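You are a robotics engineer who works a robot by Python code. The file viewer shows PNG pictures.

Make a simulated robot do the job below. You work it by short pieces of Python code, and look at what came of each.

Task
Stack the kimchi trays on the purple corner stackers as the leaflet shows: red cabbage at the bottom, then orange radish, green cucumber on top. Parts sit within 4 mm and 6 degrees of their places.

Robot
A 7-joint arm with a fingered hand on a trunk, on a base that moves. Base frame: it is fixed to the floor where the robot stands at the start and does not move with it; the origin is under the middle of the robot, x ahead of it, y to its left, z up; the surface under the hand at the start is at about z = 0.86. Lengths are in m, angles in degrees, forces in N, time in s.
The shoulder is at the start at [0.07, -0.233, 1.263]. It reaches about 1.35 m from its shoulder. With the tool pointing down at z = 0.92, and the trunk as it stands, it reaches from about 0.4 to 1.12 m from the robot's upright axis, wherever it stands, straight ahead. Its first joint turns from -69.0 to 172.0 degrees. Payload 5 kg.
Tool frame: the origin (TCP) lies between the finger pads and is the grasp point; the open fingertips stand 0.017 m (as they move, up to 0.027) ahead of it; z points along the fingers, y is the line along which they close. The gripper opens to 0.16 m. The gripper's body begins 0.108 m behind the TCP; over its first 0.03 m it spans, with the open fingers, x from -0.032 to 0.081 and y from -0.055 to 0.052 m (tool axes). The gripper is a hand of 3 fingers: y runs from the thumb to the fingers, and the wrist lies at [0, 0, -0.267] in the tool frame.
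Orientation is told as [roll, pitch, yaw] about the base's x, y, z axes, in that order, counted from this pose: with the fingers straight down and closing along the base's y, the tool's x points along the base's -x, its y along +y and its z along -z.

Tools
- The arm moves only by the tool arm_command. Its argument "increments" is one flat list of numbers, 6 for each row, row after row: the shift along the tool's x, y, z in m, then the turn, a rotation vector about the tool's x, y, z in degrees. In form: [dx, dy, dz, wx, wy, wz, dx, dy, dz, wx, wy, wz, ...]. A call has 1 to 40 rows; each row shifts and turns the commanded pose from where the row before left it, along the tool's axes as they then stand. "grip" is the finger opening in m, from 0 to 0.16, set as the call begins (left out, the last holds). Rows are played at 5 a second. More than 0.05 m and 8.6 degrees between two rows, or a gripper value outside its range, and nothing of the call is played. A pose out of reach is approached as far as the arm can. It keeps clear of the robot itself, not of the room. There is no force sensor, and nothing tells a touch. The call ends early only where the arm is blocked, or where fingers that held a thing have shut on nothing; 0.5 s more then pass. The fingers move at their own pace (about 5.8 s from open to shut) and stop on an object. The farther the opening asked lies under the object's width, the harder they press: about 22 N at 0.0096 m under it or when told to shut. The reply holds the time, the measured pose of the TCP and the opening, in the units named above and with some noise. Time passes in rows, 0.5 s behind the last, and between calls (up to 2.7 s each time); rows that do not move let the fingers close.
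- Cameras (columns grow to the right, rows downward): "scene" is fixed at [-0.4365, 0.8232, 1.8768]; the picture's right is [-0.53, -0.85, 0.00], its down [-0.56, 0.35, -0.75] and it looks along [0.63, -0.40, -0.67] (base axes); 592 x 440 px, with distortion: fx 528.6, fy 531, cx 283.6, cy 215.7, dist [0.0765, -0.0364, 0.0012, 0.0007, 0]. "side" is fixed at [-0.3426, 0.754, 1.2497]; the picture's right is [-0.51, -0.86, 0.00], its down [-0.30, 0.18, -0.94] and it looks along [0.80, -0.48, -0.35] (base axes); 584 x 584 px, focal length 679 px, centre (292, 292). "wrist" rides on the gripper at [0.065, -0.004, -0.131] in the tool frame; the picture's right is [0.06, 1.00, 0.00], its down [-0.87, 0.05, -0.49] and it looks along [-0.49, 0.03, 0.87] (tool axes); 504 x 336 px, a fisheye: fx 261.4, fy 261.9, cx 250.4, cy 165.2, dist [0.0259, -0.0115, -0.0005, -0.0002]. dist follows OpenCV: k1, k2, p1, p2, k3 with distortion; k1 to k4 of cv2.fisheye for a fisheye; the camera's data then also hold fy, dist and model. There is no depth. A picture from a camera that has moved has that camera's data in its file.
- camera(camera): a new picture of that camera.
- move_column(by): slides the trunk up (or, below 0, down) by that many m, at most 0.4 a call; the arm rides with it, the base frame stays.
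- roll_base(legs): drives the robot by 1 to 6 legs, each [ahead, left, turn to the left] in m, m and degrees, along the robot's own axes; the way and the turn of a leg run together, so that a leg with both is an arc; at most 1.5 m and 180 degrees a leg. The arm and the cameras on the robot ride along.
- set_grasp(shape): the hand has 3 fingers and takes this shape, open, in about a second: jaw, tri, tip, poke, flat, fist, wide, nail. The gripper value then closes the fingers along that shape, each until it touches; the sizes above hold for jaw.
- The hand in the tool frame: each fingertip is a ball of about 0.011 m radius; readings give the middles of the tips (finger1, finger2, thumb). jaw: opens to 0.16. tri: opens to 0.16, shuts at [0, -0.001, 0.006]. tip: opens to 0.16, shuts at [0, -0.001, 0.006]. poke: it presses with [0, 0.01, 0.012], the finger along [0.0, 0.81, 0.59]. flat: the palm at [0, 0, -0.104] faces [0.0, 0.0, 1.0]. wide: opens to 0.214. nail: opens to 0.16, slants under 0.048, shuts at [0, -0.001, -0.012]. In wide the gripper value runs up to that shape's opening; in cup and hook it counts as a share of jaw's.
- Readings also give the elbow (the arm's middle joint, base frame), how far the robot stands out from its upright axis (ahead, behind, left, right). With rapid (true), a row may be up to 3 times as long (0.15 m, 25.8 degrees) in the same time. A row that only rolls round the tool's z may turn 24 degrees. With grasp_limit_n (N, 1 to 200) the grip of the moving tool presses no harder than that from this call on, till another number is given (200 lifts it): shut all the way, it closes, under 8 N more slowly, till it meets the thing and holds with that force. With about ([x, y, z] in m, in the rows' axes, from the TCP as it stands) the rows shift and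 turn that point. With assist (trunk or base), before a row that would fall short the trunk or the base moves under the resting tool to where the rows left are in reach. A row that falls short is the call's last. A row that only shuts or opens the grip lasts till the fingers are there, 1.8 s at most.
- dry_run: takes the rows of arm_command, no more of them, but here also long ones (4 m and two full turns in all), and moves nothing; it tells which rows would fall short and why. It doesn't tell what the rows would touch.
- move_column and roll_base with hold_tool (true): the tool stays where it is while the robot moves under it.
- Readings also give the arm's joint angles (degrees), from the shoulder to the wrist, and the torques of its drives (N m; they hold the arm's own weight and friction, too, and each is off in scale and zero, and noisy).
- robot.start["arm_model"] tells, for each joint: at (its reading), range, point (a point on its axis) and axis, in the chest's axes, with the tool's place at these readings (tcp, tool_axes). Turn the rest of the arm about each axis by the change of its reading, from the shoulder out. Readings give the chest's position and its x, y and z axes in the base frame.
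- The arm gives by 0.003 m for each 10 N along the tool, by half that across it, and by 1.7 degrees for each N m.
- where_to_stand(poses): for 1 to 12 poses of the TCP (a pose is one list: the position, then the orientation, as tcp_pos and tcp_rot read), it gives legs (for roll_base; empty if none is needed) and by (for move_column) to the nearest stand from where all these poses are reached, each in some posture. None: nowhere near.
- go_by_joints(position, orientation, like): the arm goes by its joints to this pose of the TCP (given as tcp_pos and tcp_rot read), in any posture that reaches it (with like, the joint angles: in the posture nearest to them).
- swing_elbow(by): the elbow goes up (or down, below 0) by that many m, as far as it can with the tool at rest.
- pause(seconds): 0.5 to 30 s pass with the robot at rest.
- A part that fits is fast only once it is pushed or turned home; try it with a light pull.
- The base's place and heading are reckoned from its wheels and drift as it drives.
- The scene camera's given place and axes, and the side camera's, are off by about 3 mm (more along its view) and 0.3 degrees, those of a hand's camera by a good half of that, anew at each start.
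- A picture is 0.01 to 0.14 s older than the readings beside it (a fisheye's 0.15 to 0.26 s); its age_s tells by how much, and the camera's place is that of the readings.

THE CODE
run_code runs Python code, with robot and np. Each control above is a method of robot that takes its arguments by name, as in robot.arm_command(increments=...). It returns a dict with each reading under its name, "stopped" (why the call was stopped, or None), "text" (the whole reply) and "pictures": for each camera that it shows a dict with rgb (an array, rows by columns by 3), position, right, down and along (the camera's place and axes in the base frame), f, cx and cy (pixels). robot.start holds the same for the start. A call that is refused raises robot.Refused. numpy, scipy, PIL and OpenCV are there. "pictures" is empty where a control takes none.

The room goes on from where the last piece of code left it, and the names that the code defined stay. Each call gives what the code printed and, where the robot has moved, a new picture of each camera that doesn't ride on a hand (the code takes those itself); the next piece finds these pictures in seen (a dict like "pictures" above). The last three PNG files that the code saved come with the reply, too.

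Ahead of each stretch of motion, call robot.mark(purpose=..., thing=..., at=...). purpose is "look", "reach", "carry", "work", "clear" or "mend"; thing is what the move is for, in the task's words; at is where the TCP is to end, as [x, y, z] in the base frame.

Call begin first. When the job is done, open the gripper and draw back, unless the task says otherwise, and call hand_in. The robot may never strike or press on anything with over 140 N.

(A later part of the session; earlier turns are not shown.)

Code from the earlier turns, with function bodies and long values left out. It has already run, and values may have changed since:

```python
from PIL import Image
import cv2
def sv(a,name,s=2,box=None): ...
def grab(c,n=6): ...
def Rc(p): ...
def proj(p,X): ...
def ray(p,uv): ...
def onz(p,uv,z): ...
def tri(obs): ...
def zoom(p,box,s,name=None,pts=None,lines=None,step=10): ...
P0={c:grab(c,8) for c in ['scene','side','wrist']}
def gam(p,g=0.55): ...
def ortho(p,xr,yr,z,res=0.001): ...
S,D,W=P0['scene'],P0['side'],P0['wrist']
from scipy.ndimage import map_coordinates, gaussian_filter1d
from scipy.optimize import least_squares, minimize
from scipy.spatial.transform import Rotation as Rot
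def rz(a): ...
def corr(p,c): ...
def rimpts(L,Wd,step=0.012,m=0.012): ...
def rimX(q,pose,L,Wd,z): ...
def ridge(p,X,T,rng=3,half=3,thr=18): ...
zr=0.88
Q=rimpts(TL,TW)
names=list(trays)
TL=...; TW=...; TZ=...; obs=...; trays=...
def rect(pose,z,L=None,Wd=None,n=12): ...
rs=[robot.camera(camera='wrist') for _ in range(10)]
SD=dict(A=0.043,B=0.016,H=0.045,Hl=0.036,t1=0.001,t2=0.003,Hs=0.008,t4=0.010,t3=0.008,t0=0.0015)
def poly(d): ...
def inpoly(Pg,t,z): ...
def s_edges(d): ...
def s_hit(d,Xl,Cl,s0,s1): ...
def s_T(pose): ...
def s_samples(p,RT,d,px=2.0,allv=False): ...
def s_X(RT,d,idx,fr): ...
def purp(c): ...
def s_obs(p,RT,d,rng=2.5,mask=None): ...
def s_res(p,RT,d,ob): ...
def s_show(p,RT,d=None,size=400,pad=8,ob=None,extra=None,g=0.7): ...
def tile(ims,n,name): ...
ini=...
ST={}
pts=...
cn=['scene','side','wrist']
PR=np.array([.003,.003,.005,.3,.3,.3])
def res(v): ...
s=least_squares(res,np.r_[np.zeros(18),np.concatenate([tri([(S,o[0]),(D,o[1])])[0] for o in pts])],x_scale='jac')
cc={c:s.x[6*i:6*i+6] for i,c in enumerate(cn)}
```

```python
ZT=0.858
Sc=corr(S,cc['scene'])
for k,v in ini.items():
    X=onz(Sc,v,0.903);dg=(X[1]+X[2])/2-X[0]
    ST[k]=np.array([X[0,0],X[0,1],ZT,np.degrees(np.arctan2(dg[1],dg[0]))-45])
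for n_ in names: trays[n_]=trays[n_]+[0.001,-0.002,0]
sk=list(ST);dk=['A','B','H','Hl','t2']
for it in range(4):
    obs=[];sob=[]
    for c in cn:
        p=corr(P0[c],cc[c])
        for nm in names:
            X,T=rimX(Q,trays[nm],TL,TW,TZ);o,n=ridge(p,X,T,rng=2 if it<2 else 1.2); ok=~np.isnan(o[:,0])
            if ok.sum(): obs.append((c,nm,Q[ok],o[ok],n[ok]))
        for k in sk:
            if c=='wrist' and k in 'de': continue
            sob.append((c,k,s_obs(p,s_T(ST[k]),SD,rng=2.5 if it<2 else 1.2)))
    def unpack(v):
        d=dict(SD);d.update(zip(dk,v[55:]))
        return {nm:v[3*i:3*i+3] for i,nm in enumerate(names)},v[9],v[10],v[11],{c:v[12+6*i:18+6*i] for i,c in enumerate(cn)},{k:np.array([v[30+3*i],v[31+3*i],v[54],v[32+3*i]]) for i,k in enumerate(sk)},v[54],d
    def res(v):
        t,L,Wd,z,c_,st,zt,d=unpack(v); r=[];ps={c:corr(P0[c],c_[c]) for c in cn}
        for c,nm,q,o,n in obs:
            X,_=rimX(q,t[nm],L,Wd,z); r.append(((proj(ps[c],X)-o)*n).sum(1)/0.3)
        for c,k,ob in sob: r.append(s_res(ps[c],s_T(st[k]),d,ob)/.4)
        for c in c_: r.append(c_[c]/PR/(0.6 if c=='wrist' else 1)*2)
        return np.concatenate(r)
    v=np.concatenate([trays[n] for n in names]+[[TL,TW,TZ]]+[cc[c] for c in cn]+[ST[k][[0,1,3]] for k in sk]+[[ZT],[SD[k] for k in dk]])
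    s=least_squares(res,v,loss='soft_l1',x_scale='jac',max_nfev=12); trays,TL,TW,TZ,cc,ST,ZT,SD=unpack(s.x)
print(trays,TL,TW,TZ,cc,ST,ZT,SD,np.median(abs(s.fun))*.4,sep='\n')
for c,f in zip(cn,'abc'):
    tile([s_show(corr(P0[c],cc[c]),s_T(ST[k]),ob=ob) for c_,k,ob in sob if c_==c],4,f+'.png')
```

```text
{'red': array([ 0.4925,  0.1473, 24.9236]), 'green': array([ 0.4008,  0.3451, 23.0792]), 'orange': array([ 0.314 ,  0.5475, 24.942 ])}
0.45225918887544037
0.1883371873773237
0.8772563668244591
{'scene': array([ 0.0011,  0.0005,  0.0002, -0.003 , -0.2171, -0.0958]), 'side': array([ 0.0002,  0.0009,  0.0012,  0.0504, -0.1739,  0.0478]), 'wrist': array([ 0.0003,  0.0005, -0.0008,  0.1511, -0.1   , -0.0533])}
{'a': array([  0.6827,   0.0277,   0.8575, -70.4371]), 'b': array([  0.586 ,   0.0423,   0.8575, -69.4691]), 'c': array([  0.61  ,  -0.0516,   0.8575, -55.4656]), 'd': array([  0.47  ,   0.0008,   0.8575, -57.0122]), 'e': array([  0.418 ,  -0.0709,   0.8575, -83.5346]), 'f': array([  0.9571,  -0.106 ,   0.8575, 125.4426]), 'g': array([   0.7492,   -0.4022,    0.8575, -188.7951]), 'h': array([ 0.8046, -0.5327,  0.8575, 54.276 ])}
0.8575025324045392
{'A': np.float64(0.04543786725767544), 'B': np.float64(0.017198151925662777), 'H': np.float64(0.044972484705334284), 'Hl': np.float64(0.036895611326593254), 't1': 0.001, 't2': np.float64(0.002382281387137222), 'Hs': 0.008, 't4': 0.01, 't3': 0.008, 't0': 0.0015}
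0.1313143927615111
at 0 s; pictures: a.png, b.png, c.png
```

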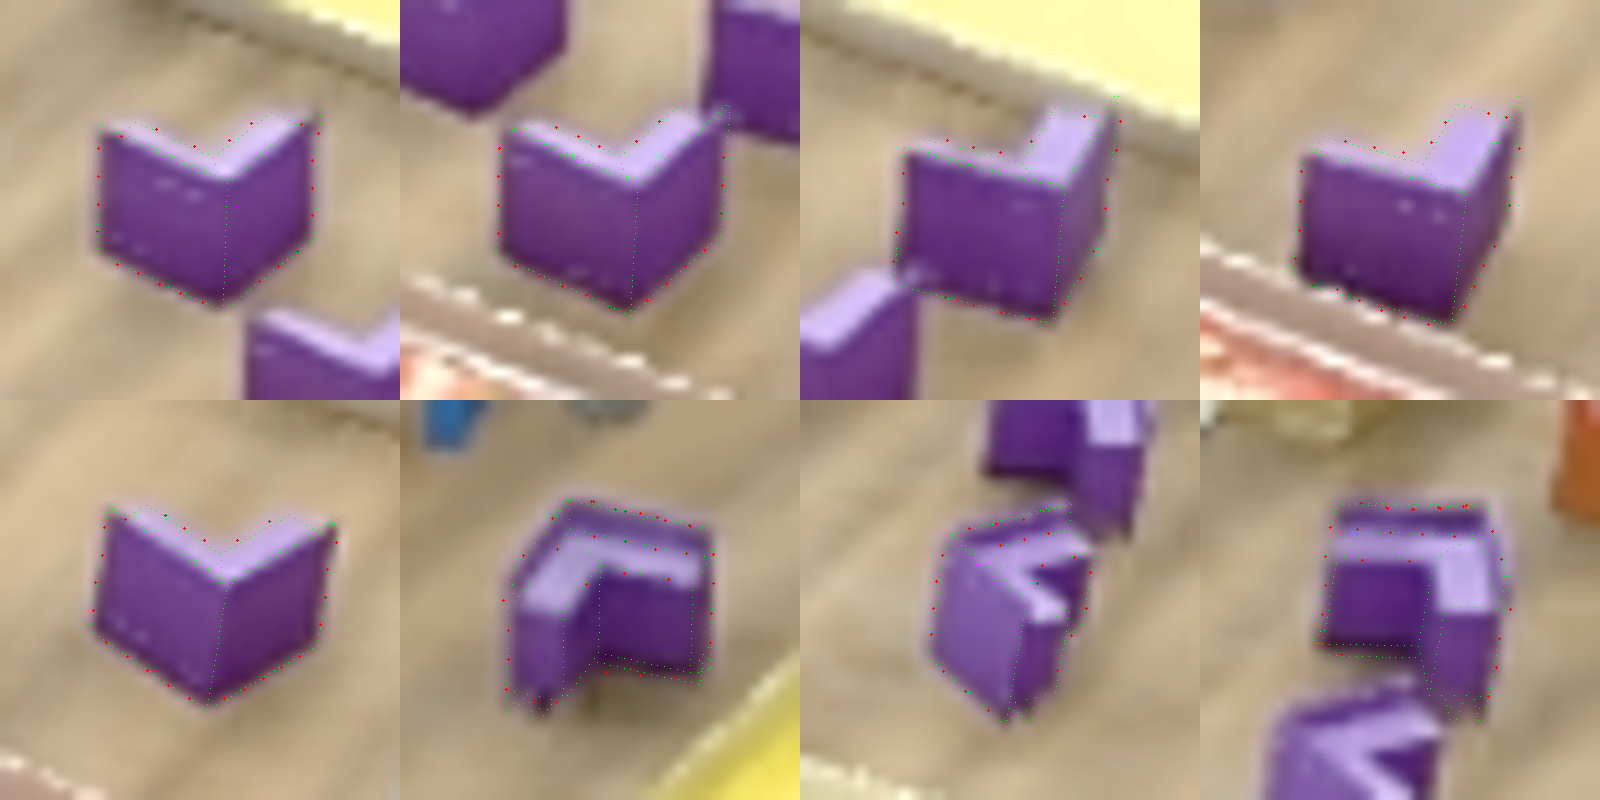

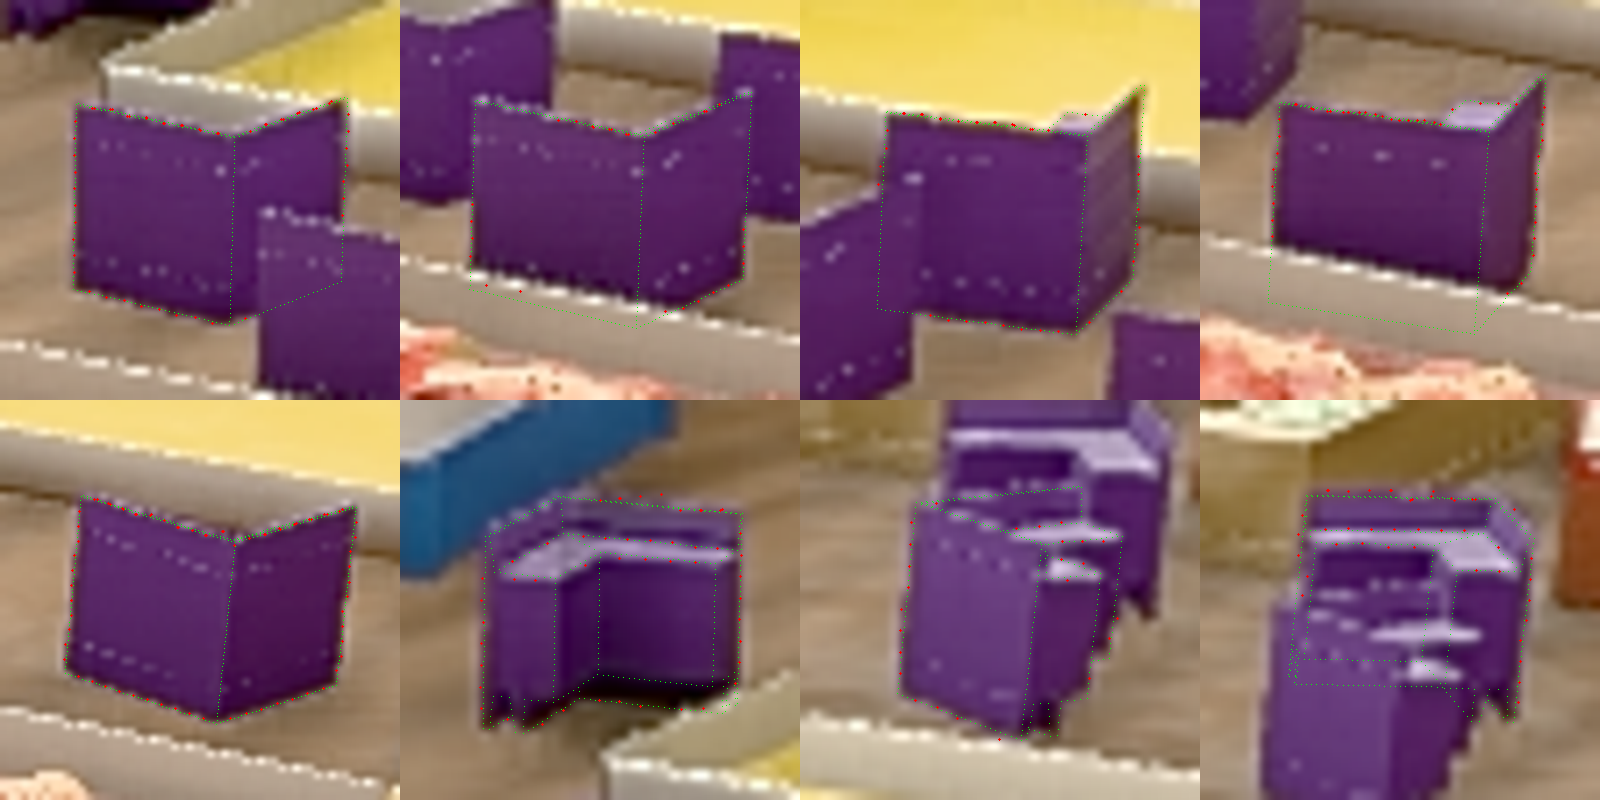

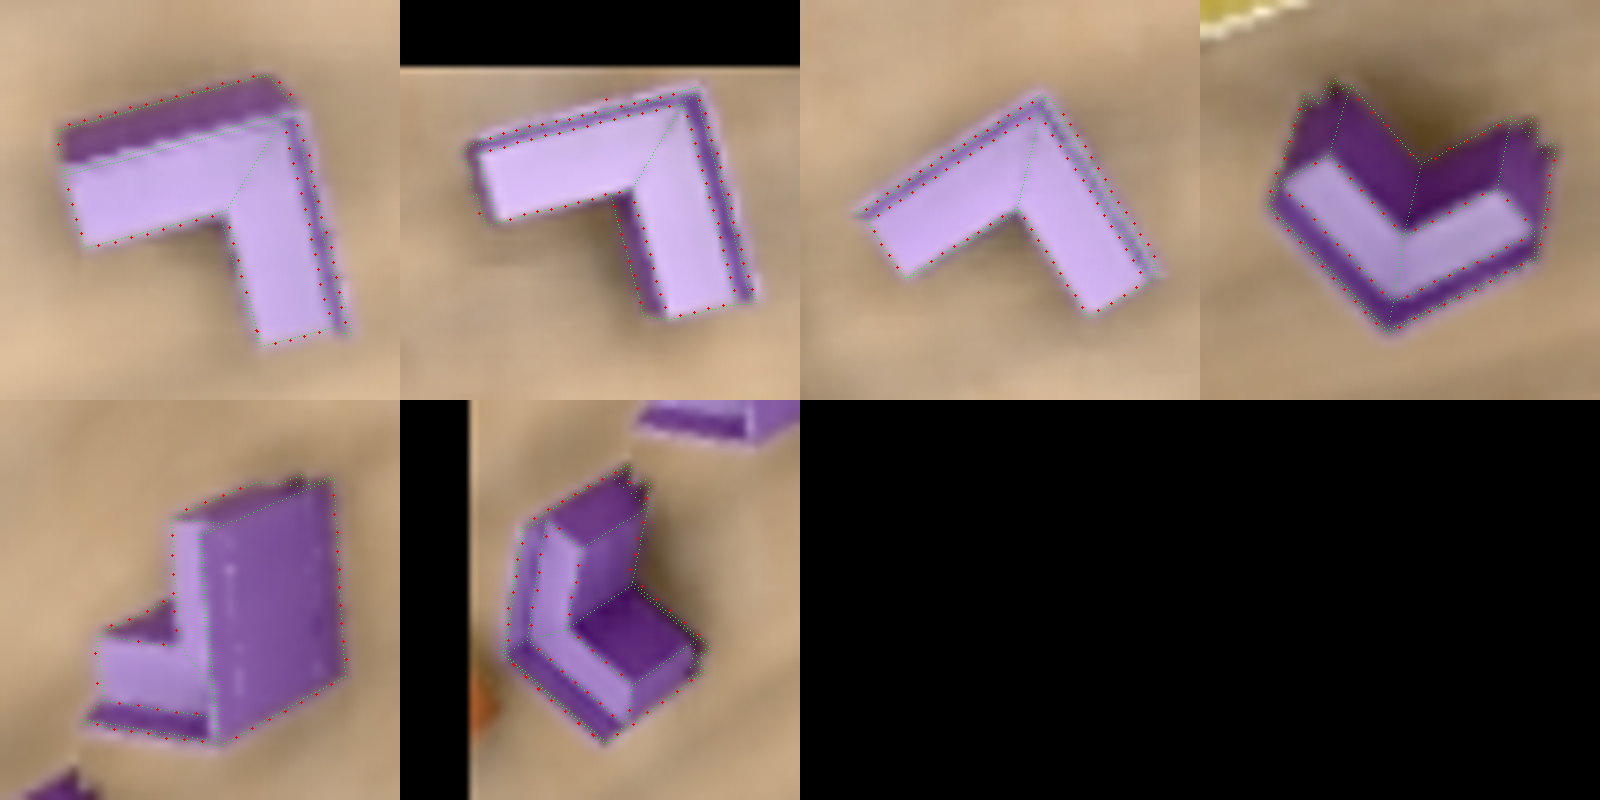

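```python
AM=robot.start['arm_model'];at=np.array(AM['at']);rng_=np.array(AM['range']);pt=np.array(AM['point']);ax=np.array(AM['axis'])
R0=np.diag([-1.,1,-1])
def Rtool(rpy): return Rot.from_euler('xyz',rpy,degrees=True).as_matrix()@R0
def rpy(R): return Rot.from_matrix(R@R0).as_euler('xyz',degrees=True)
def fk(q):
    R=np.eye(3);t=np.zeros(3);ps=[]
    Rs=Rot.from_rotvec(ax*np.radians(np.array(q)-at)[:,None]).as_matrix()
    for i in range(7):
        ps.append(R@pt[i]+t);t=t+R@(pt[i]-Rs[i]@pt[i]);R=R@Rs[i]
    return R@np.array(AM['tcp'])+t,R@np.array(AM['tool_axes']).T,np.array(ps)
def ik(p,R,q0,w=0.02):
    mid=rng_.mean(1);hw=np.ptp(rng_,axis=1)/2
    def f(q):
        a,b,_=fk(q);return np.r_[(a-p)*100,Rot.from_matrix(b@R.T).as_rotvec()*30,w*((q-mid)/hw)**3*10]
    s=least_squares(f,np.clip(q0,rng_[:,0]+.1,rng_[:,1]-.1),bounds=(rng_[:,0],rng_[:,1]),max_nfev=150)
    return s.x,np.linalg.norm(s.fun[:6])
def corner(pose,nm,off=0.004):
    sx,sy,yw={'FL':(1,1,180),'NL':(-1,1,-90),'NR':(-1,-1,0),'FR':(1,-1,90)}[nm]
    c=rz(pose[2])@[sx*(TL/2+off),sy*(TW/2+off),0]
    return np.array([pose[0]+c[0],pose[1]+c[1],0,pose[2]+yw])
def wrap(a,lo=-180): return (a-lo)%360+lo
keys={}
for k in ST: keys[k]=np.r_[ST[k][:2]+(rz(ST[k][3])@[.012,.012,0])[:2],0.89,0,0,wrap(ST[k][3]+135)]
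for k in ['FL','NL','NR','FR']:
    c=corner(trays['red'],k);keys[k]=np.r_[c[:2]+(rz(c[3])@[.012,.012,0])[:2],0.91,0,0,wrap(c[3]+135)]
for k in trays: keys[k]=np.r_[trays[k][:2],0.87,0,0,trays[k][2]]
print(robot.where_to_stand(poses=[keys[k].tolist() for k in ['a','e','f','g','h','FL','NL','NR','FR','orange','green','red']])['text'])
for base in [(-0.2,0,25,0),(-0.2,0,25,0.15)]:
    print(base)
    for k,v in keys.items():
        Rb=rz(base[2]);p=Rb.T@(v[:3]-[base[0],base[1],1.262+base[3]]);R=Rb.T@Rtool(v[3:])
        best=[]
        for j7 in (-120,0,120):
            q,e=ik(p,R,np.r_[at[:6],j7]);best.append((e+.01*np.sum(((q-rng_.mean(1))/np.ptp(rng_,axis=1)*2)**6),q,e))
        _,q,e=min(best,key=lambda a:a[0])
        print(k,np.round(v[5]),np.round(q),round(e,3),np.round(fk(q)[2][3],2))
```

```text
legs: [[0.0, 0.0, 30.0]]
by: -0.5
(-0.2, 0, 25, 0)
a 65.0 [ 109.   42. -124.   91.  -69.   14.    7.] 0.001 [ 0.48 -0.58  0.13]
b 66.0 [ 111.   44. -124.  105.  -68.   10.   18.] 0.001 [ 0.47 -0.6   0.14]
c 80.0 [ 112.   53. -124.  105.  -71.    9.   -5.] 0.001 [ 0.41 -0.66  0.12]
d 78.0 [ 113.   50. -123.  123.  -69.    4.   16.] 0.001 [ 0.42 -0.64  0.13]
e 51.0 [ 115.   60. -124.  132.  -73.    1.   42.] 0.002 [ 0.35 -0.7   0.11]
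f -100.0 [  98.   29. -130.   34.  -74.   33.  131.] 0.003 [ 0.57 -0.48  0.05]
g -54.0 [ 112.   73. -122.   81.  -80.    8.   86.] 0.002 [ 0.25 -0.76  0.06]
h -171.0 [ 113.   67. -133.   61.  -75.   18. -172.] 0.003 [ 0.3  -0.74  0.08]
FL -20.0 [ 107.   15. -123.   75.  -66.   23.  106.] 0.001 [ 0.6  -0.34  0.14]
NL 70.0 [ 115.   26. -119.  139.  -62.    2.   63.] 0.002 [ 0.54 -0.44  0.21]
NR 160.0 [ 117.   50. -124.  143.  -69.    1.  -47.] 0.003 [ 0.42 -0.64  0.16]
FR -110.0 [ 113.   25. -135.   80.  -59.   26. -171.] 0.002 [ 0.56 -0.44  0.18]
red 25.0 [ 109.   34. -121.  113.  -65.    7.   76.] 0.001 [ 0.53 -0.52  0.14]
green 23.0 [ 108.   12. -118.  104.  -62.   11.   92.] 0.001 [ 0.6  -0.32  0.15]
orange 25.0 [ 105.   -9. -115.   84.  -64.   18.   93.] 0.002 [ 0.6  -0.11  0.13]
(-0.2, 0, 25, 0.15)
a 65.0 [  93.   43. -116.   85.  -66.    4.    4.] 0.001 [ 0.5  -0.58  0.01]
b 66.0 [  94.   45. -117.  100.  -66.   -1.   14.] 0.001 [ 0.49 -0.6   0.01]
c 80.0 [  93.   53. -116.   99.  -67.   -2.   -9.] 0.001 [ 0.43 -0.66  0.01]
d 78.0 [  93.   50. -117.  116.  -67.   -8.   11.] 0.001 [ 0.45 -0.64  0.01]
e 51.0 [  91.   60. -116.  125.  -69.  -13.   36.] 0.001 [ 0.37 -0.7  -0.  ]
f -100.0 [  85.   25. -129.   24.  -66.   35.  132.] 0.007 [ 0.58 -0.44 -0.06]
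g -54.0 [  87.   72. -107.   76.  -70.    4.   84.] 0.001 [ 0.27 -0.75 -0.02]
h -171.0 [  94.   66. -125.   56.  -64.   18. -170.] 0.002 [ 0.32 -0.73 -0.  ]
FL -20.0 [  93.   15. -118.   70.  -66.   13.  102.] 0.001 [ 0.62 -0.34  0.02]
NL 70.0 [  97.   25. -122.  133.  -63.  -14.   58.] 0.001 [ 0.59 -0.44  0.05]
NR 160.0 [  95.   50. -122.  136.  -68.  -16.  -53.] 0.002 [ 0.45 -0.64  0.02]
FR -110.0 [ 101.   24. -133.   75.  -54.   19. -172.] 0.002 [ 0.58 -0.43  0.07]
red 25.0 [  92.   34. -118.  106.  -64.   -5.   71.] 0.001 [ 0.55 -0.51  0.01]
green 23.0 [  93.   12. -118.   98.  -63.   -0.   87.] 0.001 [ 0.62 -0.31  0.01]
orange 25.0 [  90.   -9. -115.   76.  -66.    6.   87.] 0.002 [ 0.61 -0.1  -0.01]
at 0 s; pictures: scene, side
```

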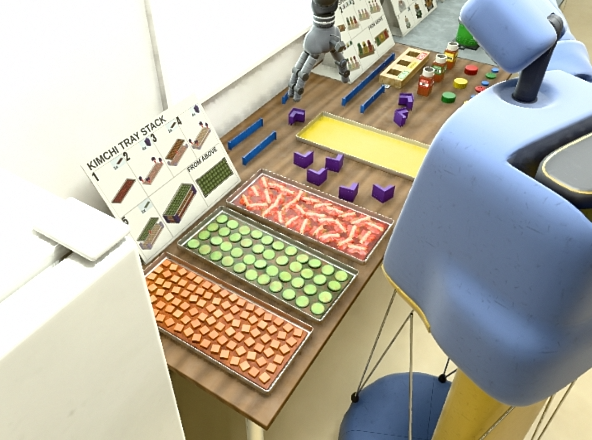

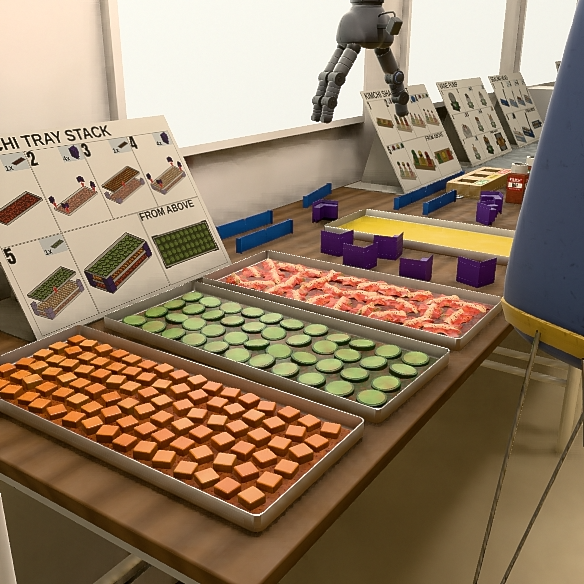

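```python
for base in [(-0.18,-0.15,25,0),(-0.18,-0.15,25,0.1)]:
    print(base)
    for k,v in keys.items():
        if k in 'abc':continue
        out=[]
        for dz in (0,0.13):
            Rb=rz(base[2]);p=Rb.T@(v[:3]+[0,0,dz]-[base[0],base[1],1.262+base[3]]);R=Rb.T@Rtool(v[3:])
            best=[]
            for j7 in (-120,120):
                q,e=ik(p,R,np.r_[at[:6],j7]);best.append((e+.01*np.sum(((q-rng_.mean(1))/np.ptp(rng_,axis=1)*2)**6),q,e))
            _,q,e=min(best,key=lambda a:a[0]);out+=[np.round(q),round(e,3)]
        print(k,np.round(v[5]),*out)
Sc,Dc,Wc=[corr(P0[c],cc[c]) for c in cn]
def inred(X): return (np.asarray(X)-[*trays['red'][:2],0])@rz(trays['red'][2])
X,e=tri([(Sc,(200.5,103)),(Dc,(163.5,114.5))]);print('leaflet top right',inred(X),e)
print('bottom right',inred(onz(Sc,(240.5,180.5),ZT)),inred(onz(Wc,(395.5,111.5),ZT)),'bottom left',inred(onz(Sc,(144.5,263),ZT)))
print('table corner',inred(onz(Sc,(266,424),ZT)))
for k in ST: print(k,inred(ST[k][:3]))
a=zoom(gam(D),(290,0,430,140),6,step=0);b=zoom(gam(S,.8),(270,0,375,105),8,step=0)
Image.fromarray(np.hstack([a,b])).save('a.png')
```

```text
(-0.18, -0.15, 25, 0)
d 78.0 [ 111.   34. -121.  116.  -65.    8.   27.] 0.001 [ 124.   33. -122.  117.  -66.   20.   27.] 0.001
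e 51.0 [ 112.   41. -122.  128.  -67.    3.   56.] 0.001 [ 127.   41. -122.  129.  -68.   17.   57.] 0.001
f -100.0 [  97.   20. -130.   32.  -74.   35.  140.] 0.004 [ 107.   17. -143.   34.  -75.   48.  140.] 0.006
g -54.0 [ 112.   65. -124.   91.  -76.    9.  102.] 0.002 [ 130.   62. -136.   91.  -81.   18.  102.] 0.002
h -171.0 [ 113.   65. -129.   75.  -75.   14. -155.] 0.002 [ 129.   61. -140.   75.  -81.   21. -157.] 0.003
FL -20.0 [ 104.   -1. -124.   56.  -68.   31.  104.] 0.002 [ 114.   -3. -130.   57.  -68.   42.  105.] 0.003
NL 70.0 [ 113.   11. -115.  126.  -60.    8.   67.] 0.001 [ 126.   13. -110.  126.  -60.   21.   68.] 0.001
NR 160.0 [ 114.   30. -120.  135.  -64.    4.  -35.] 0.002 [ 128.   32. -116.  136.  -64.   19.  -34.] 0.002
FR -110.0 [ 110.   10. -135.   69.  -57.   33. -164.] 0.002 [ 120.    9. -139.   70.  -57.   43. -164.] 0.003
red 25.0 [ 107.   18. -120.  102.  -63.   12.   82.] 0.001 [ 119.   18. -121.  104.  -63.   23.   83.] 0.001
green 23.0 [ 105.   -2. -117.   86.  -63.   17.   91.] 0.001 [ 117.   -2. -117.   88.  -63.   28.   92.] 0.001
orange 25.0 [ 90. -23. -97.  50. -84.   5.  73.] 0.703 [ 104.  -23. -100.   52.  -84.   20.   76.] 0.744
(-0.18, -0.15, 25, 0.1)
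d 78.0 [ 100.   34. -120.  113.  -64.   -1.   24.] 0.001 [ 114.   34. -122.  117.  -65.   10.   27.] 0.001
e 51.0 [ 100.   41. -121.  124.  -66.   -6.   53.] 0.001 [ 116.   41. -122.  129.  -67.    7.   57.] 0.001
f -100.0 [  89.   18. -128.   26.  -70.   34.  139.] 0.006 [  99.   20. -132.   33.  -75.   37.  140.] 0.004
g -54.0 [  97.   66. -115.   88.  -72.    4.  101.] 0.001 [ 116.   65. -127.   91.  -77.   11.  103.] 0.002
h -171.0 [  99.   65. -121.   73.  -69.   11. -156.] 0.002 [ 116.   65. -131.   76.  -77.   15. -155.] 0.002
FL -20.0 [  95.   -2. -121.   52.  -68.   23.  101.] 0.002 [ 106.   -2. -125.   57.  -68.   33.  105.] 0.002
NL 70.0 [ 103.    9. -118.  122.  -61.   -2.   64.] 0.001 [ 116.   11. -114.  126.  -60.   11.   67.] 0.001
NR 160.0 [ 103.   30. -121.  131.  -64.   -7.  -38.] 0.001 [ 118.   31. -119.  136.  -64.    7.  -34.] 0.002
FR -110.0 [ 102.   10. -134.   66.  -55.   27. -165.] 0.002 [ 112.   10. -136.   70.  -57.   35. -164.] 0.002
red 25.0 [  98.   18. -119.   98.  -63.    4.   79.] 0.001 [ 110.   18. -120.  103.  -63.   14.   82.] 0.001
green 23.0 [  96.   -3. -116.   82.  -64.   10.   87.] 0.001 [ 108.   -2. -117.   87.  -63.   20.   91.] 0.001
orange 25.0 [ 80. -23. -92.  45. -83.  -8.  68.] 1.078 [ 94. -23. -98.  51. -84.   8.  74.] 0.661
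leaflet top right [0.3409 0.0324 1.1302] [array([-2. ,  0.3]), array([ 3.3, -0.3])]
bottom right [ 0.2588 -0.0268  0.8575] [ 0.2567 -0.0199  0.8575] bottom left [0.2635 0.3923 0.8575]
table corner [-0.249   0.5825  0.8575]
a [ 0.122  -0.1886  0.8575]
b [ 0.0405 -0.1346  0.8575]
c [ 0.0227 -0.2299  0.8575]
d [-0.0822 -0.1234  0.8575]
e [-0.1595 -0.1664  0.8575]
f [ 0.3145 -0.4255  0.8575]
g [ 0.0012 -0.6065  0.8575]
h [-0.0036 -0.7482  0.8575]
at 0 s; pictures: a.png
```

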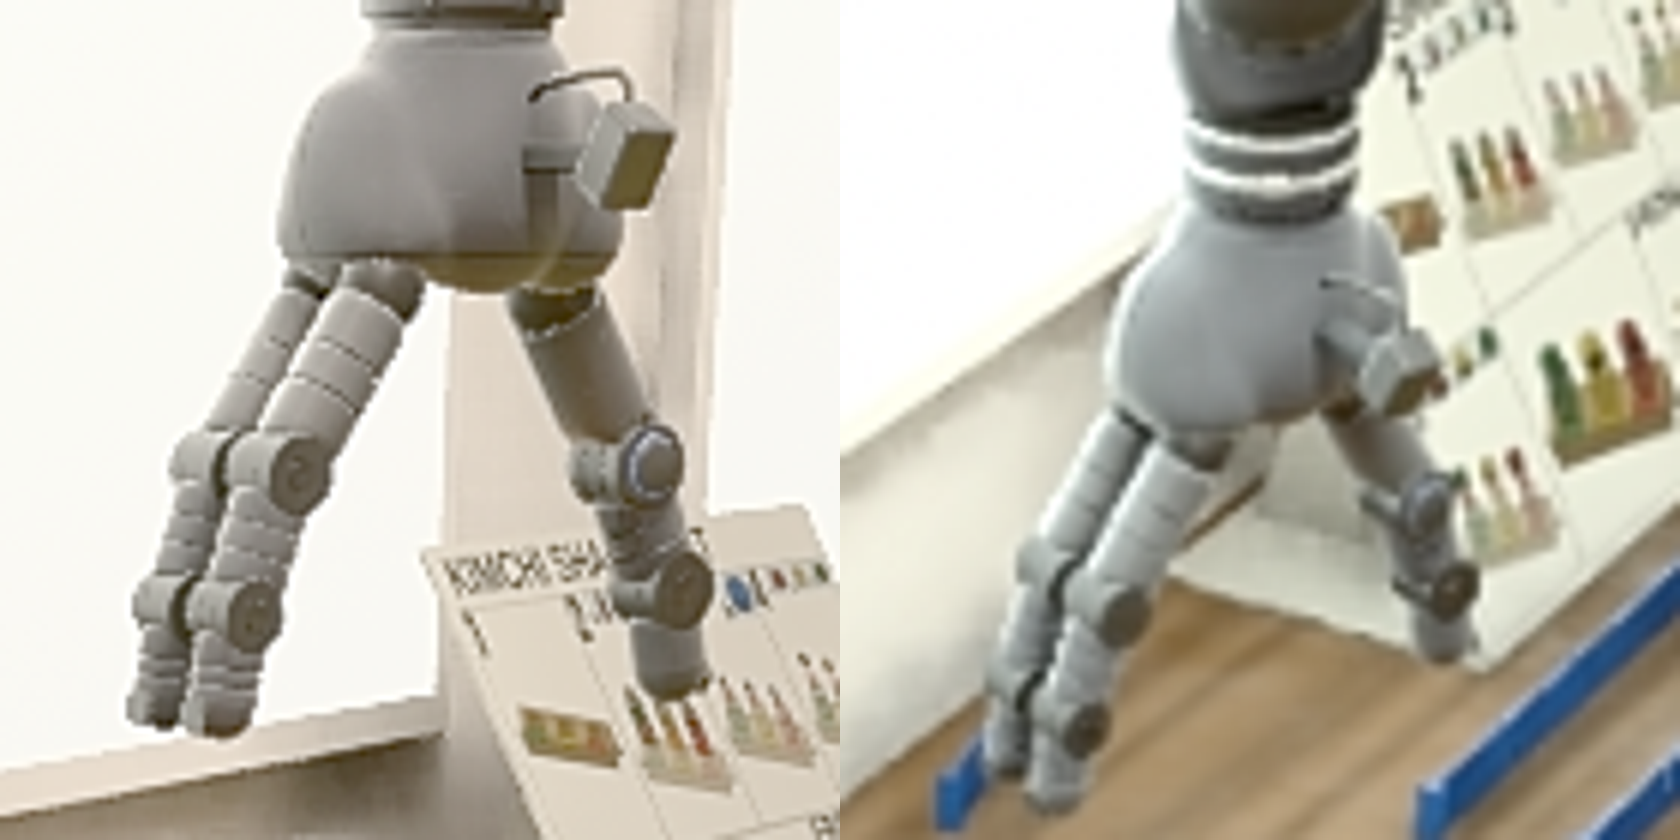

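```python
for base in [(-0.225,-0.21,40,0)]:
    print(base)
    for k,v in keys.items():
        out=[]
        for dz in (0,0.13):
            Rb=rz(base[2]);p=Rb.T@(v[:3]+[0,0,dz]-[base[0],base[1],1.262+base[3]]);R=Rb.T@Rtool(v[3:])
            best=[]
            for j7 in (-120,120):
                q,e=ik(p,R,np.r_[at[:6],j7]);best.append((e+.01*np.sum(((q-rng_.mean(1))/np.ptp(rng_,axis=1)*2)**6),q,e))
            _,q,e=min(best,key=lambda a:a[0]);out+=[np.round(q),round(e,3)]
        print(k,np.round(v[5]),*out)
r=robot.dry_run(increments=[0,0,0.001,0,0,0]);print(r.keys(),r['text'])
```

```text
(-0.225, -0.21, 40, 0)
a 65.0 [ 108.   43. -125.   83.  -70.   16.   15.] 0.001 [ 121.   40. -132.   84.  -72.   25.   15.] 0.001
b 66.0 [ 110.   44. -124.   97.  -69.   12.   26.] 0.001 [ 123.   41. -130.   98.  -71.   22.   26.] 0.001
c 80.0 [ 111.   52. -124.  100.  -71.   10.    5.] 0.001 [ 126.   50. -131.  100.  -74.   20.    5.] 0.001
d 78.0 [ 112.   48. -123.  115.  -69.    7.   26.] 0.001 [ 127.   46. -127.  116.  -71.   19.   26.] 0.001
e 51.0 [ 114.   56. -124.  127.  -71.    3.   56.] 0.001 [ 131.   54. -127.  128.  -74.   16.   57.] 0.001
f -100.0 [  97.   32. -134.   28.  -74.   38.  139.] 0.006 [ 106.   29. -147.   27.  -79.   50.  136.] 0.019
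g -54.0 [ 111.   81. -117.   89.  -84.    3.  101.] 0.003 [ 144.   75. -147.   88.  -84.   13.  102.] 3.111
h -171.0 [ 111.   81. -118.   73.  -84.    5. -158.] 0.003 [ 140.   75. -147.   72.  -84.   14. -158.] 3.773
FL -20.0 [ 103.   11. -127.   52.  -69.   31.  102.] 0.002 [ 113.    9. -135.   52.  -70.   42.  102.] 0.003
NL 70.0 [ 113.   24. -119.  124.  -63.    8.   66.] 0.001 [ 126.   25. -117.  124.  -63.   21.   66.] 0.001
NR 160.0 [ 115.   44. -122.  133.  -68.    4.  -35.] 0.001 [ 130.   44. -122.  134.  -69.   19.  -35.] 0.001
FR -110.0 [ 110.   24. -138.   66.  -60.   32. -167.] 0.002 [ 120.   21. -143.   66.  -62.   42. -168.] 0.003
red 25.0 [ 107.   32. -122.  100.  -66.   11.   81.] 0.001 [ 120.   31. -125.  101.  -67.   22.   82.] 0.001
green 23.0 [ 105.   11. -120.   84.  -64.   18.   90.] 0.001 [ 116.   10. -123.   85.  -64.   28.   91.] 0.001
orange 25.0 [ 100.  -14. -123.   50.  -68.   30.   82.] 0.004 [ 111.  -15. -127.   53.  -66.   42.   84.] 0.004
dict_keys(['stopped', 'text', 'every row is in reach', 'fingertips at the last pose, as now bent (base frame)', 'pictures']) every row is in reach
fingertips at the last pose, as now bent (base frame): [[0.678, 0.069, 1.125], [0.708, 0.069, 1.125], [0.693, -0.113, 1.127]]
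at 0 s; pictures: scene, side
```

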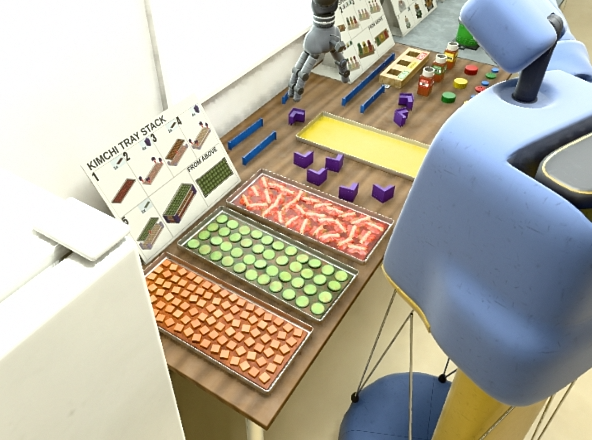

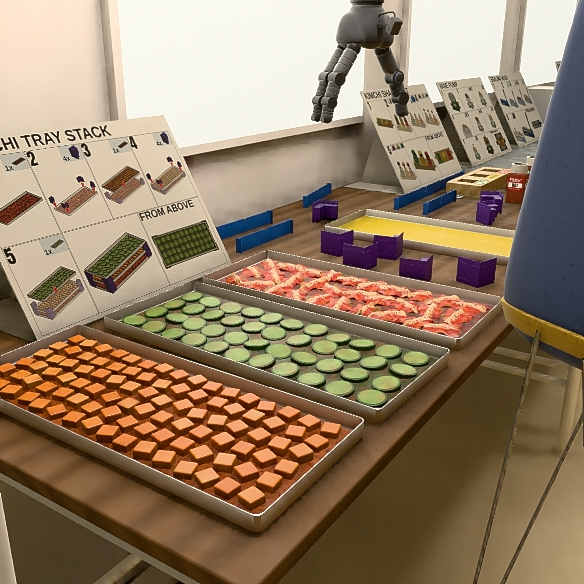

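```python
th=35;dd=rz(-th/2)@[-0.21,-0.19,0]/np.sinc(np.radians(th/2)/np.pi)
robot.mark(purpose='reach',thing='first purple corner stacker',at=[0.37,0.19,1.13])
r=robot.roll_base(legs=[[float(dd[0]),float(dd[1]),th]]);print(r['text']);last=r
WV=[]
def wv(tag):
    p=grab('wrist',4);p['tag']=tag;p['read']={k:v for k,v in last.items() if k not in('pictures','text')};WV.append(p);return p
w=wv('afterbase');print({k:w[k] for k in ['position','right','down','along']})
sv(w['rgb'],'a.png',3)
```

```text
clock: 2.5
tcp_pos: [0.3748, 0.2058, 1.1307]
tcp_rot: [0.1, -0.1, 36.3]
finger_gap: 0.16
shape: jaw
fingertips: [[0.0144, 0.0892, 0.0064], [-0.0152, 0.0896, 0.006], [-0.0004, -0.0919, 0.0046]]
joint angles: [118.9, 23.6, -100.5, 106.9, -83.7, 25.4, 82.2]
joint torques: [45.65, -1.13, 17.85, -5.48, -0.23, 0.03, 0.72]
elbow: [0.4856, -0.2106, 1.5125]
trunk travel left (down, up): [-0.653, 0.287]
robot x, y, heading: [-0.1952, -0.1863, 36.2]
stands out: [0.749, 0.28, 0.28, 0.509]
chest position: [-0.1912, -0.1868, 1.2626]
chest axes: [[0.8061, 0.5918, -0.0043], [-0.5918, 0.8061, 0.0029], [0.0052, 0.0002, 1.0]]
{'position': array([0.324 , 0.1639, 1.2625]), 'right': array([-0.6404,  0.768 ,  0.0021]), 'down': array([0.6702, 0.5577, 0.4897]), 'along': array([ 0.3749,  0.315 , -0.8719])}
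at 2 s; pictures: scene, side, a.png
```

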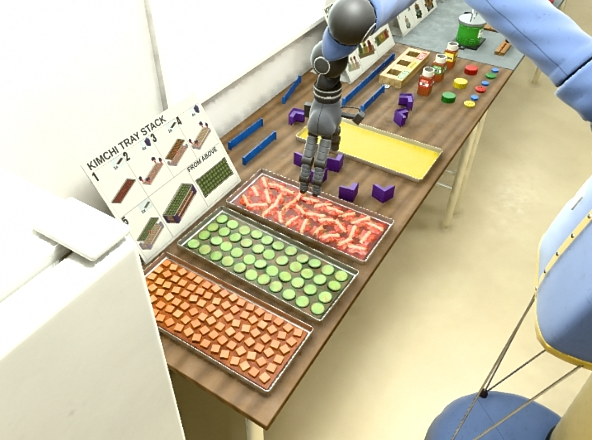

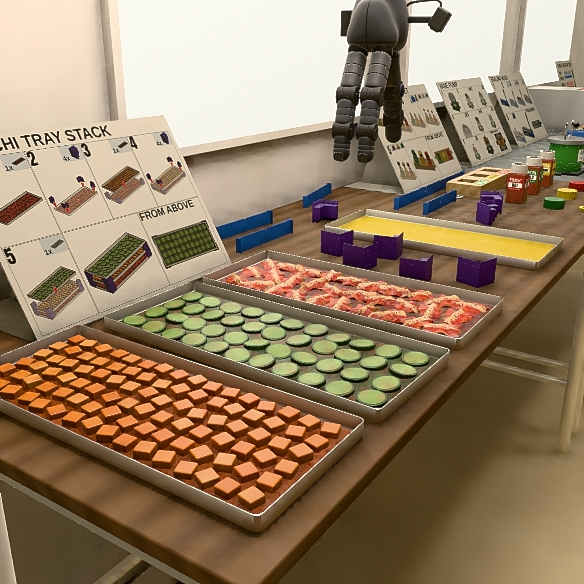

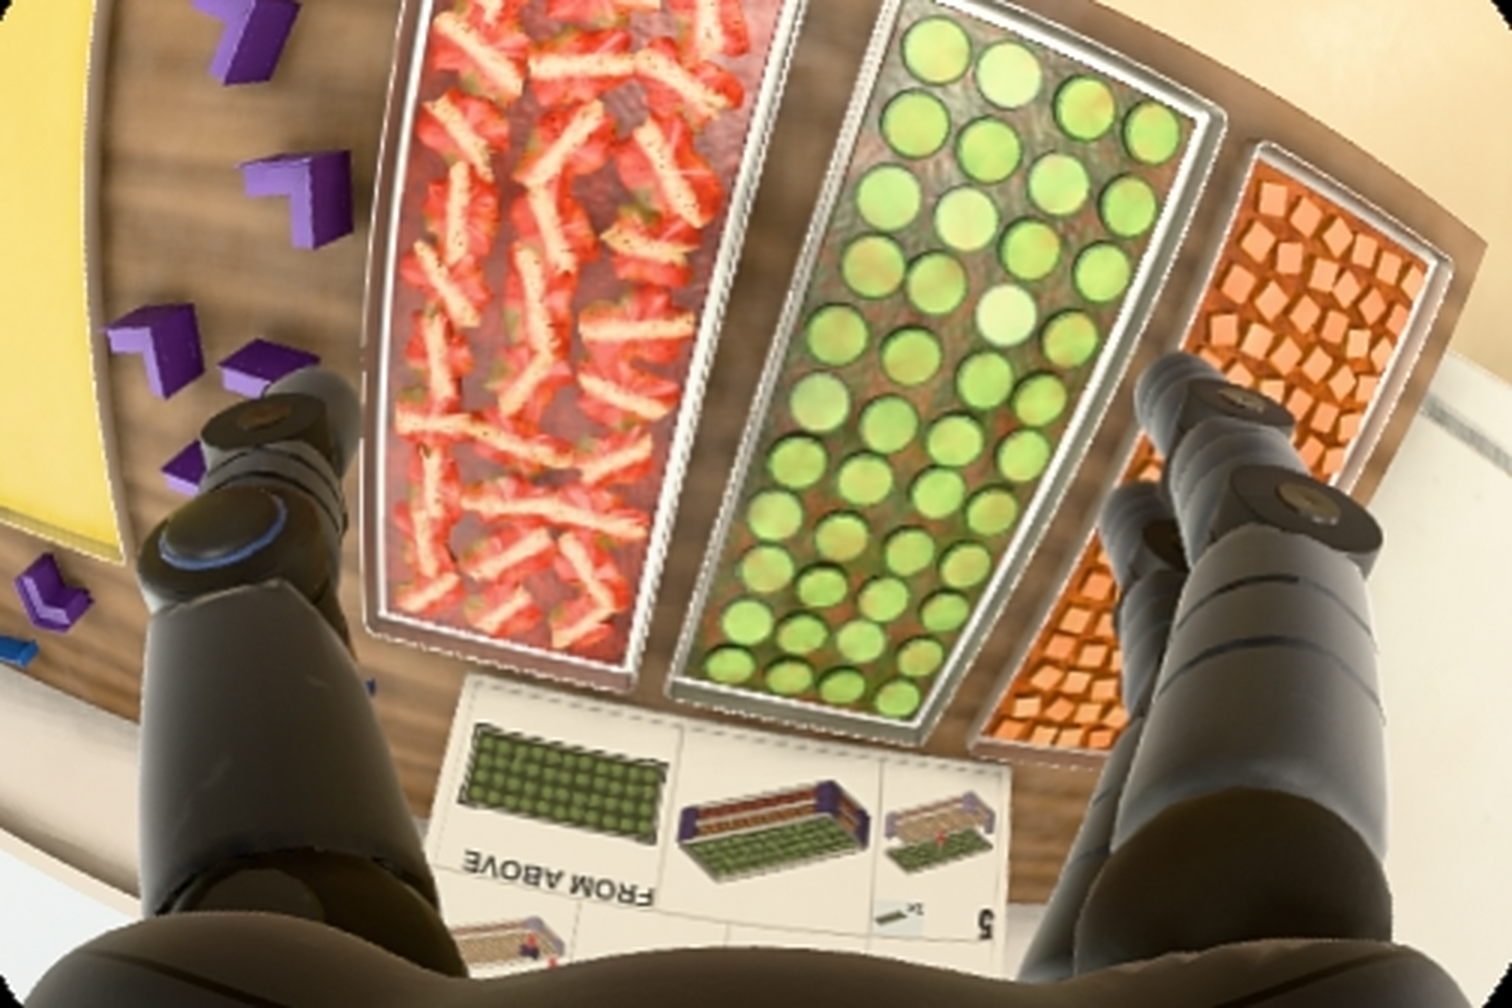

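```python
def Tm(R,t): T=np.eye(4);T[:3,:3]=R;T[:3,3]=t;return T
def camT(p): return Tm(Rc(p).T,p['position'])
def withT(p,T):
    q=dict(p);q['right'],q['down'],q['along']=T[:3,:3].T;q['position']=T[:3,3].copy();return q
def v6(T): return np.r_[T[:3,3]*1000,np.degrees(Rot.from_matrix(T[:3,:3]).as_rotvec())]
inv=np.linalg.inv
TRZ={n:TZ for n in names}
def localize(p,tr,sts,rngs=(5,3,1.5,1.2),prior=(.004,.004,.004,.6,.6,.6)):
    c=np.zeros(6)
    for rg in rngs:
        q=corr(p,c);obs=[];sob=[]
        for nm in tr:
            X,T=rimX(Q,trays[nm],TL,TW,TRZ[nm]);o,n=ridge(q,X,T,rng=rg);ok=~np.isnan(o[:,0])
            if ok.sum(): obs.append((X[ok],o[ok],n[ok]))
        for k in sts: sob.append((k,s_obs(q,s_T(ST[k]),SD,rng=rg)))
        def res(c):
            q=corr(p,c)
            return np.concatenate([((proj(q,X)-o)*n).sum(1)/.3 for X,o,n in obs]+[s_res(q,s_T(ST[k]),SD,ob)/.4 for k,ob in sob]+[c/np.array(prior)])
        s=least_squares(res,c,loss='cauchy',f_scale=max(1,rg/1.2),x_scale='jac');c=s.x
    print('loc n',len(s.fun),'med',round(np.median(abs(s.fun))*.3,2),'inl',round(np.mean(abs(s.fun)<2),2),c*[1e3,1e3,1e3,1,1,1])
    return corr(p,c)
w0=corr(w,cc['wrist'])
# coarse: corners by hand
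Xs=[rect(trays['red'],TZ,n=2)[1],rect(trays['red'],TZ,n=2)[0],rect(trays['green'],TZ,n=2)[0],rect(trays['green'],TZ,n=2)[5],rect(trays['orange'],TZ,n=2)[5],ST['d'][:3],ST['c'][:3]]
us=(np.array([(365,631),(634,693),(922,747),(1229,115),(1454,260),(351,149),(194,303)])+.5)/3-.5
print(proj(w0,Xs)-us)
s=least_squares(lambda c:np.r_[(proj(corr(w0,c),Xs)-us).ravel(),c/[.01,.01,.01,1,1,1]],np.zeros(6),x_scale='jac')
wl=localize(corr(w0,s.x),names,'cdef',rngs=(2,1.5,1.2))
print(wl['position']-w0['position'],v6(camT(wl)@inv(camT(w0))))
zoom(w,(0,0,504,336),3,'a.png',lines=[proj(wl,rect(trays[n],TZ)) for n in names],step=50)
def readT(r): return Tm(Rtool(r['tcp_rot']),r['tcp_pos'])
print(inv(readT(last))@camT(w),inv(readT(robot.start))@camT(W),sep='\n')
```

```text
[[-3.2751 -4.2649]
 [-5.0432 -3.4797]
 [-4.4015 -2.891 ]
 [-3.6017 -2.6394]
 [-2.8428 -0.1135]
 [-3.0739 -3.7808]
 [-2.7238 -4.533 ]]
loc n 365 med 0.19 inl 0.95 [ 1.5199 -3.6124 -0.8625  0.434   0.0742 -0.0207]
[-0.0017 -0.0065 -0.0032] [-1.8253 -4.2069 -3.4956 -0.058  -0.0785 -0.6371]
[[ 0.0615 -0.8712 -0.4871  0.0655]
 [ 0.9981  0.0535  0.0304 -0.0035]
 [-0.0004 -0.4881  0.8728 -0.1319]
 [ 0.      0.      0.      1.    ]]
[[ 0.0613 -0.8689 -0.4912  0.0652]
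 [ 0.9981  0.054   0.0291 -0.005 ]
 [ 0.0012 -0.492   0.8706 -0.129 ]
 [ 0.      0.      0.      1.    ]]
at 2 s; pictures: a.png
```

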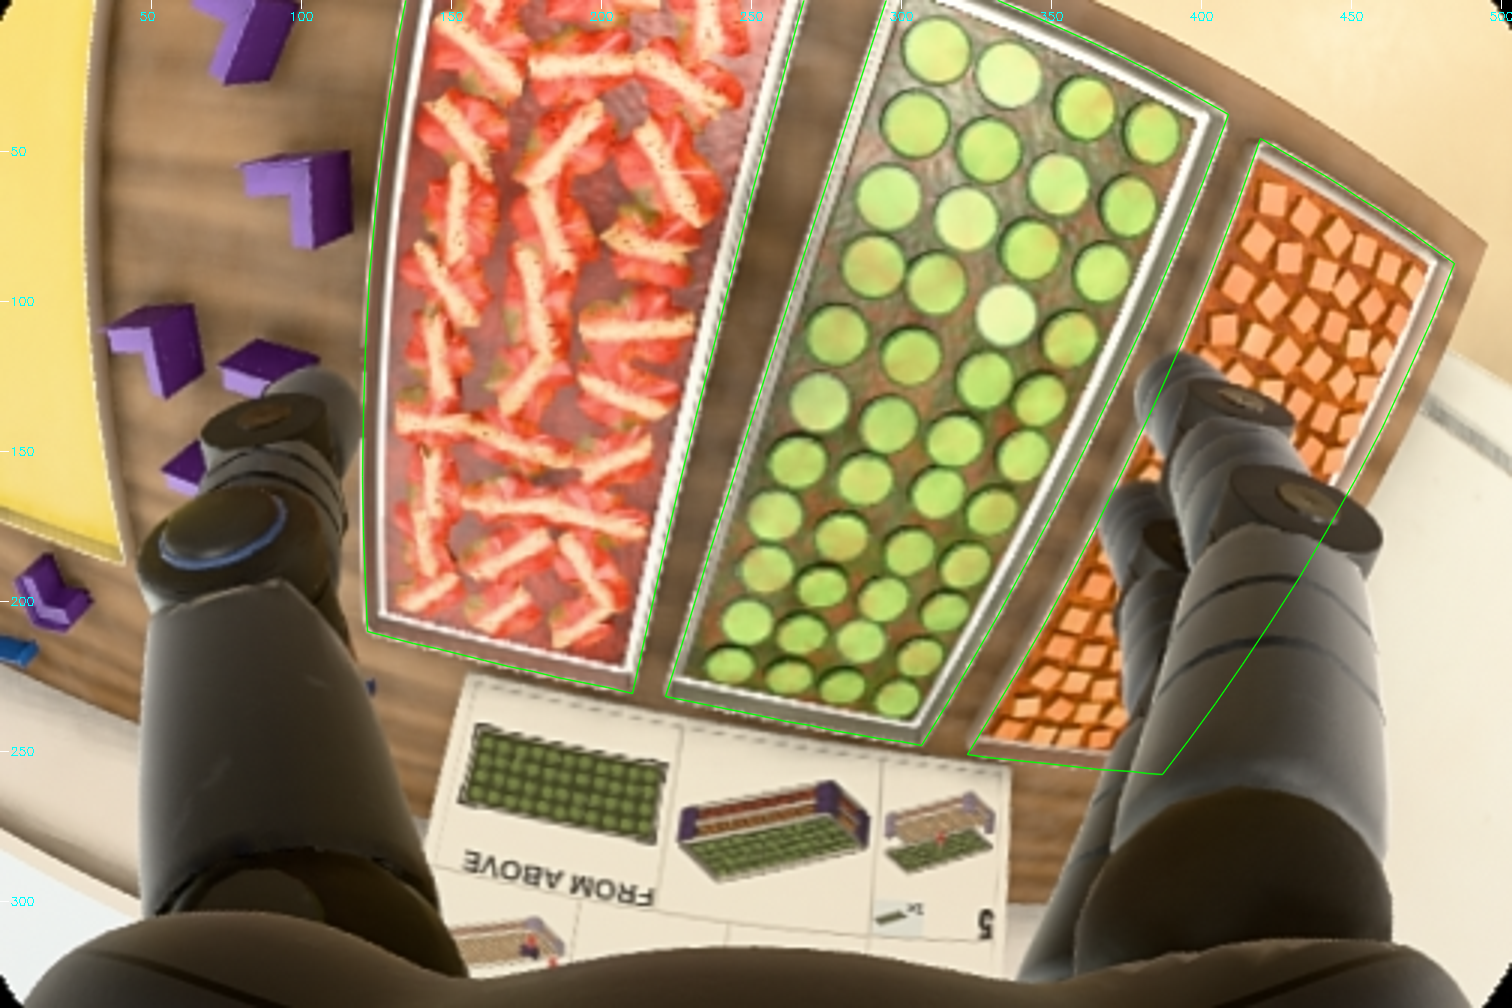

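```python
WR=Tm(rz(-0.637),[0,0,0]);WR[:3,3]=np.array([0.324-0.0017,0.164-0.0065,-0.0015])-rz(-0.637)@[0.324,0.164,0]
CMD=WR@Tm(Rtool([0.1,-0.05,36.3]),[0.3748,0.2058,1.1311]);YAW=rpy(CMD[:3,:3])[2]
TC=Tm(Rot.from_matrix([(inv(readT(last))@camT(w))[:3,:3],(inv(readT(robot.start))@camT(W))[:3,:3]]).mean().as_matrix(),[0.065,-0.004,-0.131])
TC0=TC.copy();TC=TC0@inv(camT(W))@camT(corr(W,cc['wrist']))
LOG=[]
def plan(wps,yaw=None,tilt=None,v=0.04,wmax=7.5,minrows=1,yr=(0,1),blend=0.04):
    p0=CMD[:3,3];pts=[p0]+[np.array(q,float) for q in wps];path=[p0]
    for i in range(1,len(pts)-1):
        a,b,c=pts[i-1:i+2];la,lc=np.linalg.norm(b-a),np.linalg.norm(c-b)
        A_=b+(a-b)*min(blend/la,.5);C_=b+(c-b)*min(1.5*blend/lc,.5)
        path+=[(1-u)**2*A_+2*u*(1-u)*b+u*u*C_ for u in np.linspace(0,1,15)]
    path=np.array(path+[pts[-1]]);sl=np.r_[0,np.cumsum(np.linalg.norm(np.diff(path,axis=0),axis=1)+1e-9)]
    yaw=YAW if yaw is None else yaw
    t0=np.degrees(Rot.from_matrix(CMD[:3,:3]@Rtool([0,0,YAW]).T).as_rotvec());t1=t0 if tilt is None else np.r_[tilt,0]
    u=np.linspace(0,1,801);fy=gaussian_filter1d(np.clip((u-yr[0])/(yr[1]-yr[0]),0,1),8,mode='nearest');fy=(fy-fy[0])/(fy[-1]-fy[0])
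    cost=np.r_[0,np.cumsum(np.maximum(np.diff(u)*sl[-1]/v,abs(np.diff(fy)*(yaw-YAW))/wmax))]
    n=max(minrows,1)
    while True:
        wt=np.minimum(1,np.minimum(np.arange(n)+.6,np.arange(n)[::-1]+.6)/2.4)
        if wt.sum()>=cost[-1]: break
        n+=1
    us=np.interp(np.cumsum(wt)/wt.sum()*cost[-1],cost,u);us[-1]=1
    Ts=[Tm(Rot.from_rotvec(np.radians(t0+(t1-t0)*k)).as_matrix()@Rtool([0,0,YAW+(yaw-YAW)*np.interp(k,u,fy)]),[np.interp(k*sl[-1],sl,path[:,j]) for j in range(3)]) for k in us]
    rows=[];T=CMD
    for T2 in Ts: d=v6(inv(T)@T2);d[:3]/=1000;rows.append(d);T=T2
    return np.array(rows),Ts,yaw
def dry(*a,**k):
    rows,_,_=plan(*a,**k);t=robot.dry_run(increments=rows[:40].ravel().tolist())['text'];print(len(rows),'rows:',t.split('\nfingertips')[0]);return t.startswith('every row is in reach')
def go(wps,yaw=None,grip=None,limit=None,assist=None,**k):
    global CMD,YAW,last
    rows,Ts,y=plan(wps,yaw,**k);kw={}
    if grip is not None: kw['grip']=grip
    if limit is not None: kw['grasp_limit_n']=limit
    if assist: kw['assist']=assist
    for i in range(0,len(rows),40):
        last=robot.arm_command(increments=rows[i:i+40].ravel().tolist(),**kw)
        if last['stopped']: print(last['text']);CMD=WR@readT(last);YAW=YAW+wrap(rpy(CMD[:3,:3])[2]-YAW);raise RuntimeError('stopped')
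    CMD=Ts[-1];YAW=y;rep(len(rows))
def rep(n=0):
    M=WR@readT(last);e=np.r_[(M[:3,3]-CMD[:3,3])*1000,np.degrees(Rot.from_matrix(M[:3,:3]@CMD[:3,:3].T).as_rotvec())]
    LOG.append((CMD.copy(),{k:v for k,v in last.items() if k not in('pictures','text')}))
    print(n,'rows t',last['clock'],'cmd',CMD[:3,3],round(YAW,2),'read-cmd',np.round(e,1),'gap',last['finger_gap'],'\n  q',last['joint angles'],'tq',last['joint torques'],'trunk',last['trunk travel left (down, up)'][1])
def wv(tag):
    p=grab('wrist',4);p['tag']=tag;p['rep']=camT(p);p['cmd']=CMD.copy();p['read']={k:v for k,v in last.items() if k not in('pictures','text')}
    p=withT(p,CMD@TC);WV.append(p);return p
GD=0.0185;GH=0.033
def gpose(st): return st[:3]+rz(st[3]+45)@[GD,0,0]+[0,0,GH]
g=gpose(ST['b']);yw=wrap(ST['b'][3]+135)
if dry([g+[0,0,0.05]],yw,tilt=(0,0),minrows=19):
    robot.mark(purpose='reach',thing='purple corner stacker',at=g.tolist())
    go([g+[0,0,0.05]],yw,tilt=(0,0),minrows=19,grip=0.036)
    print(last['text']);w=wv('hover b');sv(w['rgb'],'a.png',3)
    zoom(gam(grab('side',4)),(300,110,440,280),7,'b.png',step=0)
```

```text
19 rows: every row is in reach
19 rows t 7.3 cmd [0.6029 0.0347 0.9405] 65.53 read-cmd [-2.6 -0.3  1.8 -0.   0.2 -0.2] gap 0.0359 
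  q [117.9, 38.9, -127.8, 102.0, -66.7, 16.8, 29.8] tq [46.98, -8.34, 17.55, -2.86, -0.38, 0.01, 0.8] trunk 0.287
clock: 7.3
tcp_pos: [0.6033, 0.044, 0.9438]
tcp_rot: [0.2, 0.1, 66.0]
finger_gap: 0.0359
shape: jaw
fingertips: [[0.0155, 0.0289, 0.0063], [-0.0149, 0.0296, 0.0067], [0.0004, -0.0294, 0.0051]]
joint angles: [117.9, 38.9, -127.8, 102.0, -66.7, 16.8, 29.8]
joint torques: [46.98, -8.34, 17.55, -2.86, -0.38, 0.01, 0.8]
elbow: [0.5234, -0.3538, 1.4531]
joints allow a turn about the tool's z of: [140.0, -200.0]
trunk travel left (down, up): [-0.653, 0.287]
robot x, y, heading: [-0.195, -0.186, 36.2]
stands out: [0.844, 0.28, 0.28, 0.669]
chest position: [-0.1914, -0.1866, 1.2643]
chest axes: [[0.8062, 0.5916, -0.0047], [-0.5916, 0.8062, 0.0042], [0.0062, -0.0006, 1.0]]
at 7 s; pictures: scene, side, a.png, b.png
```

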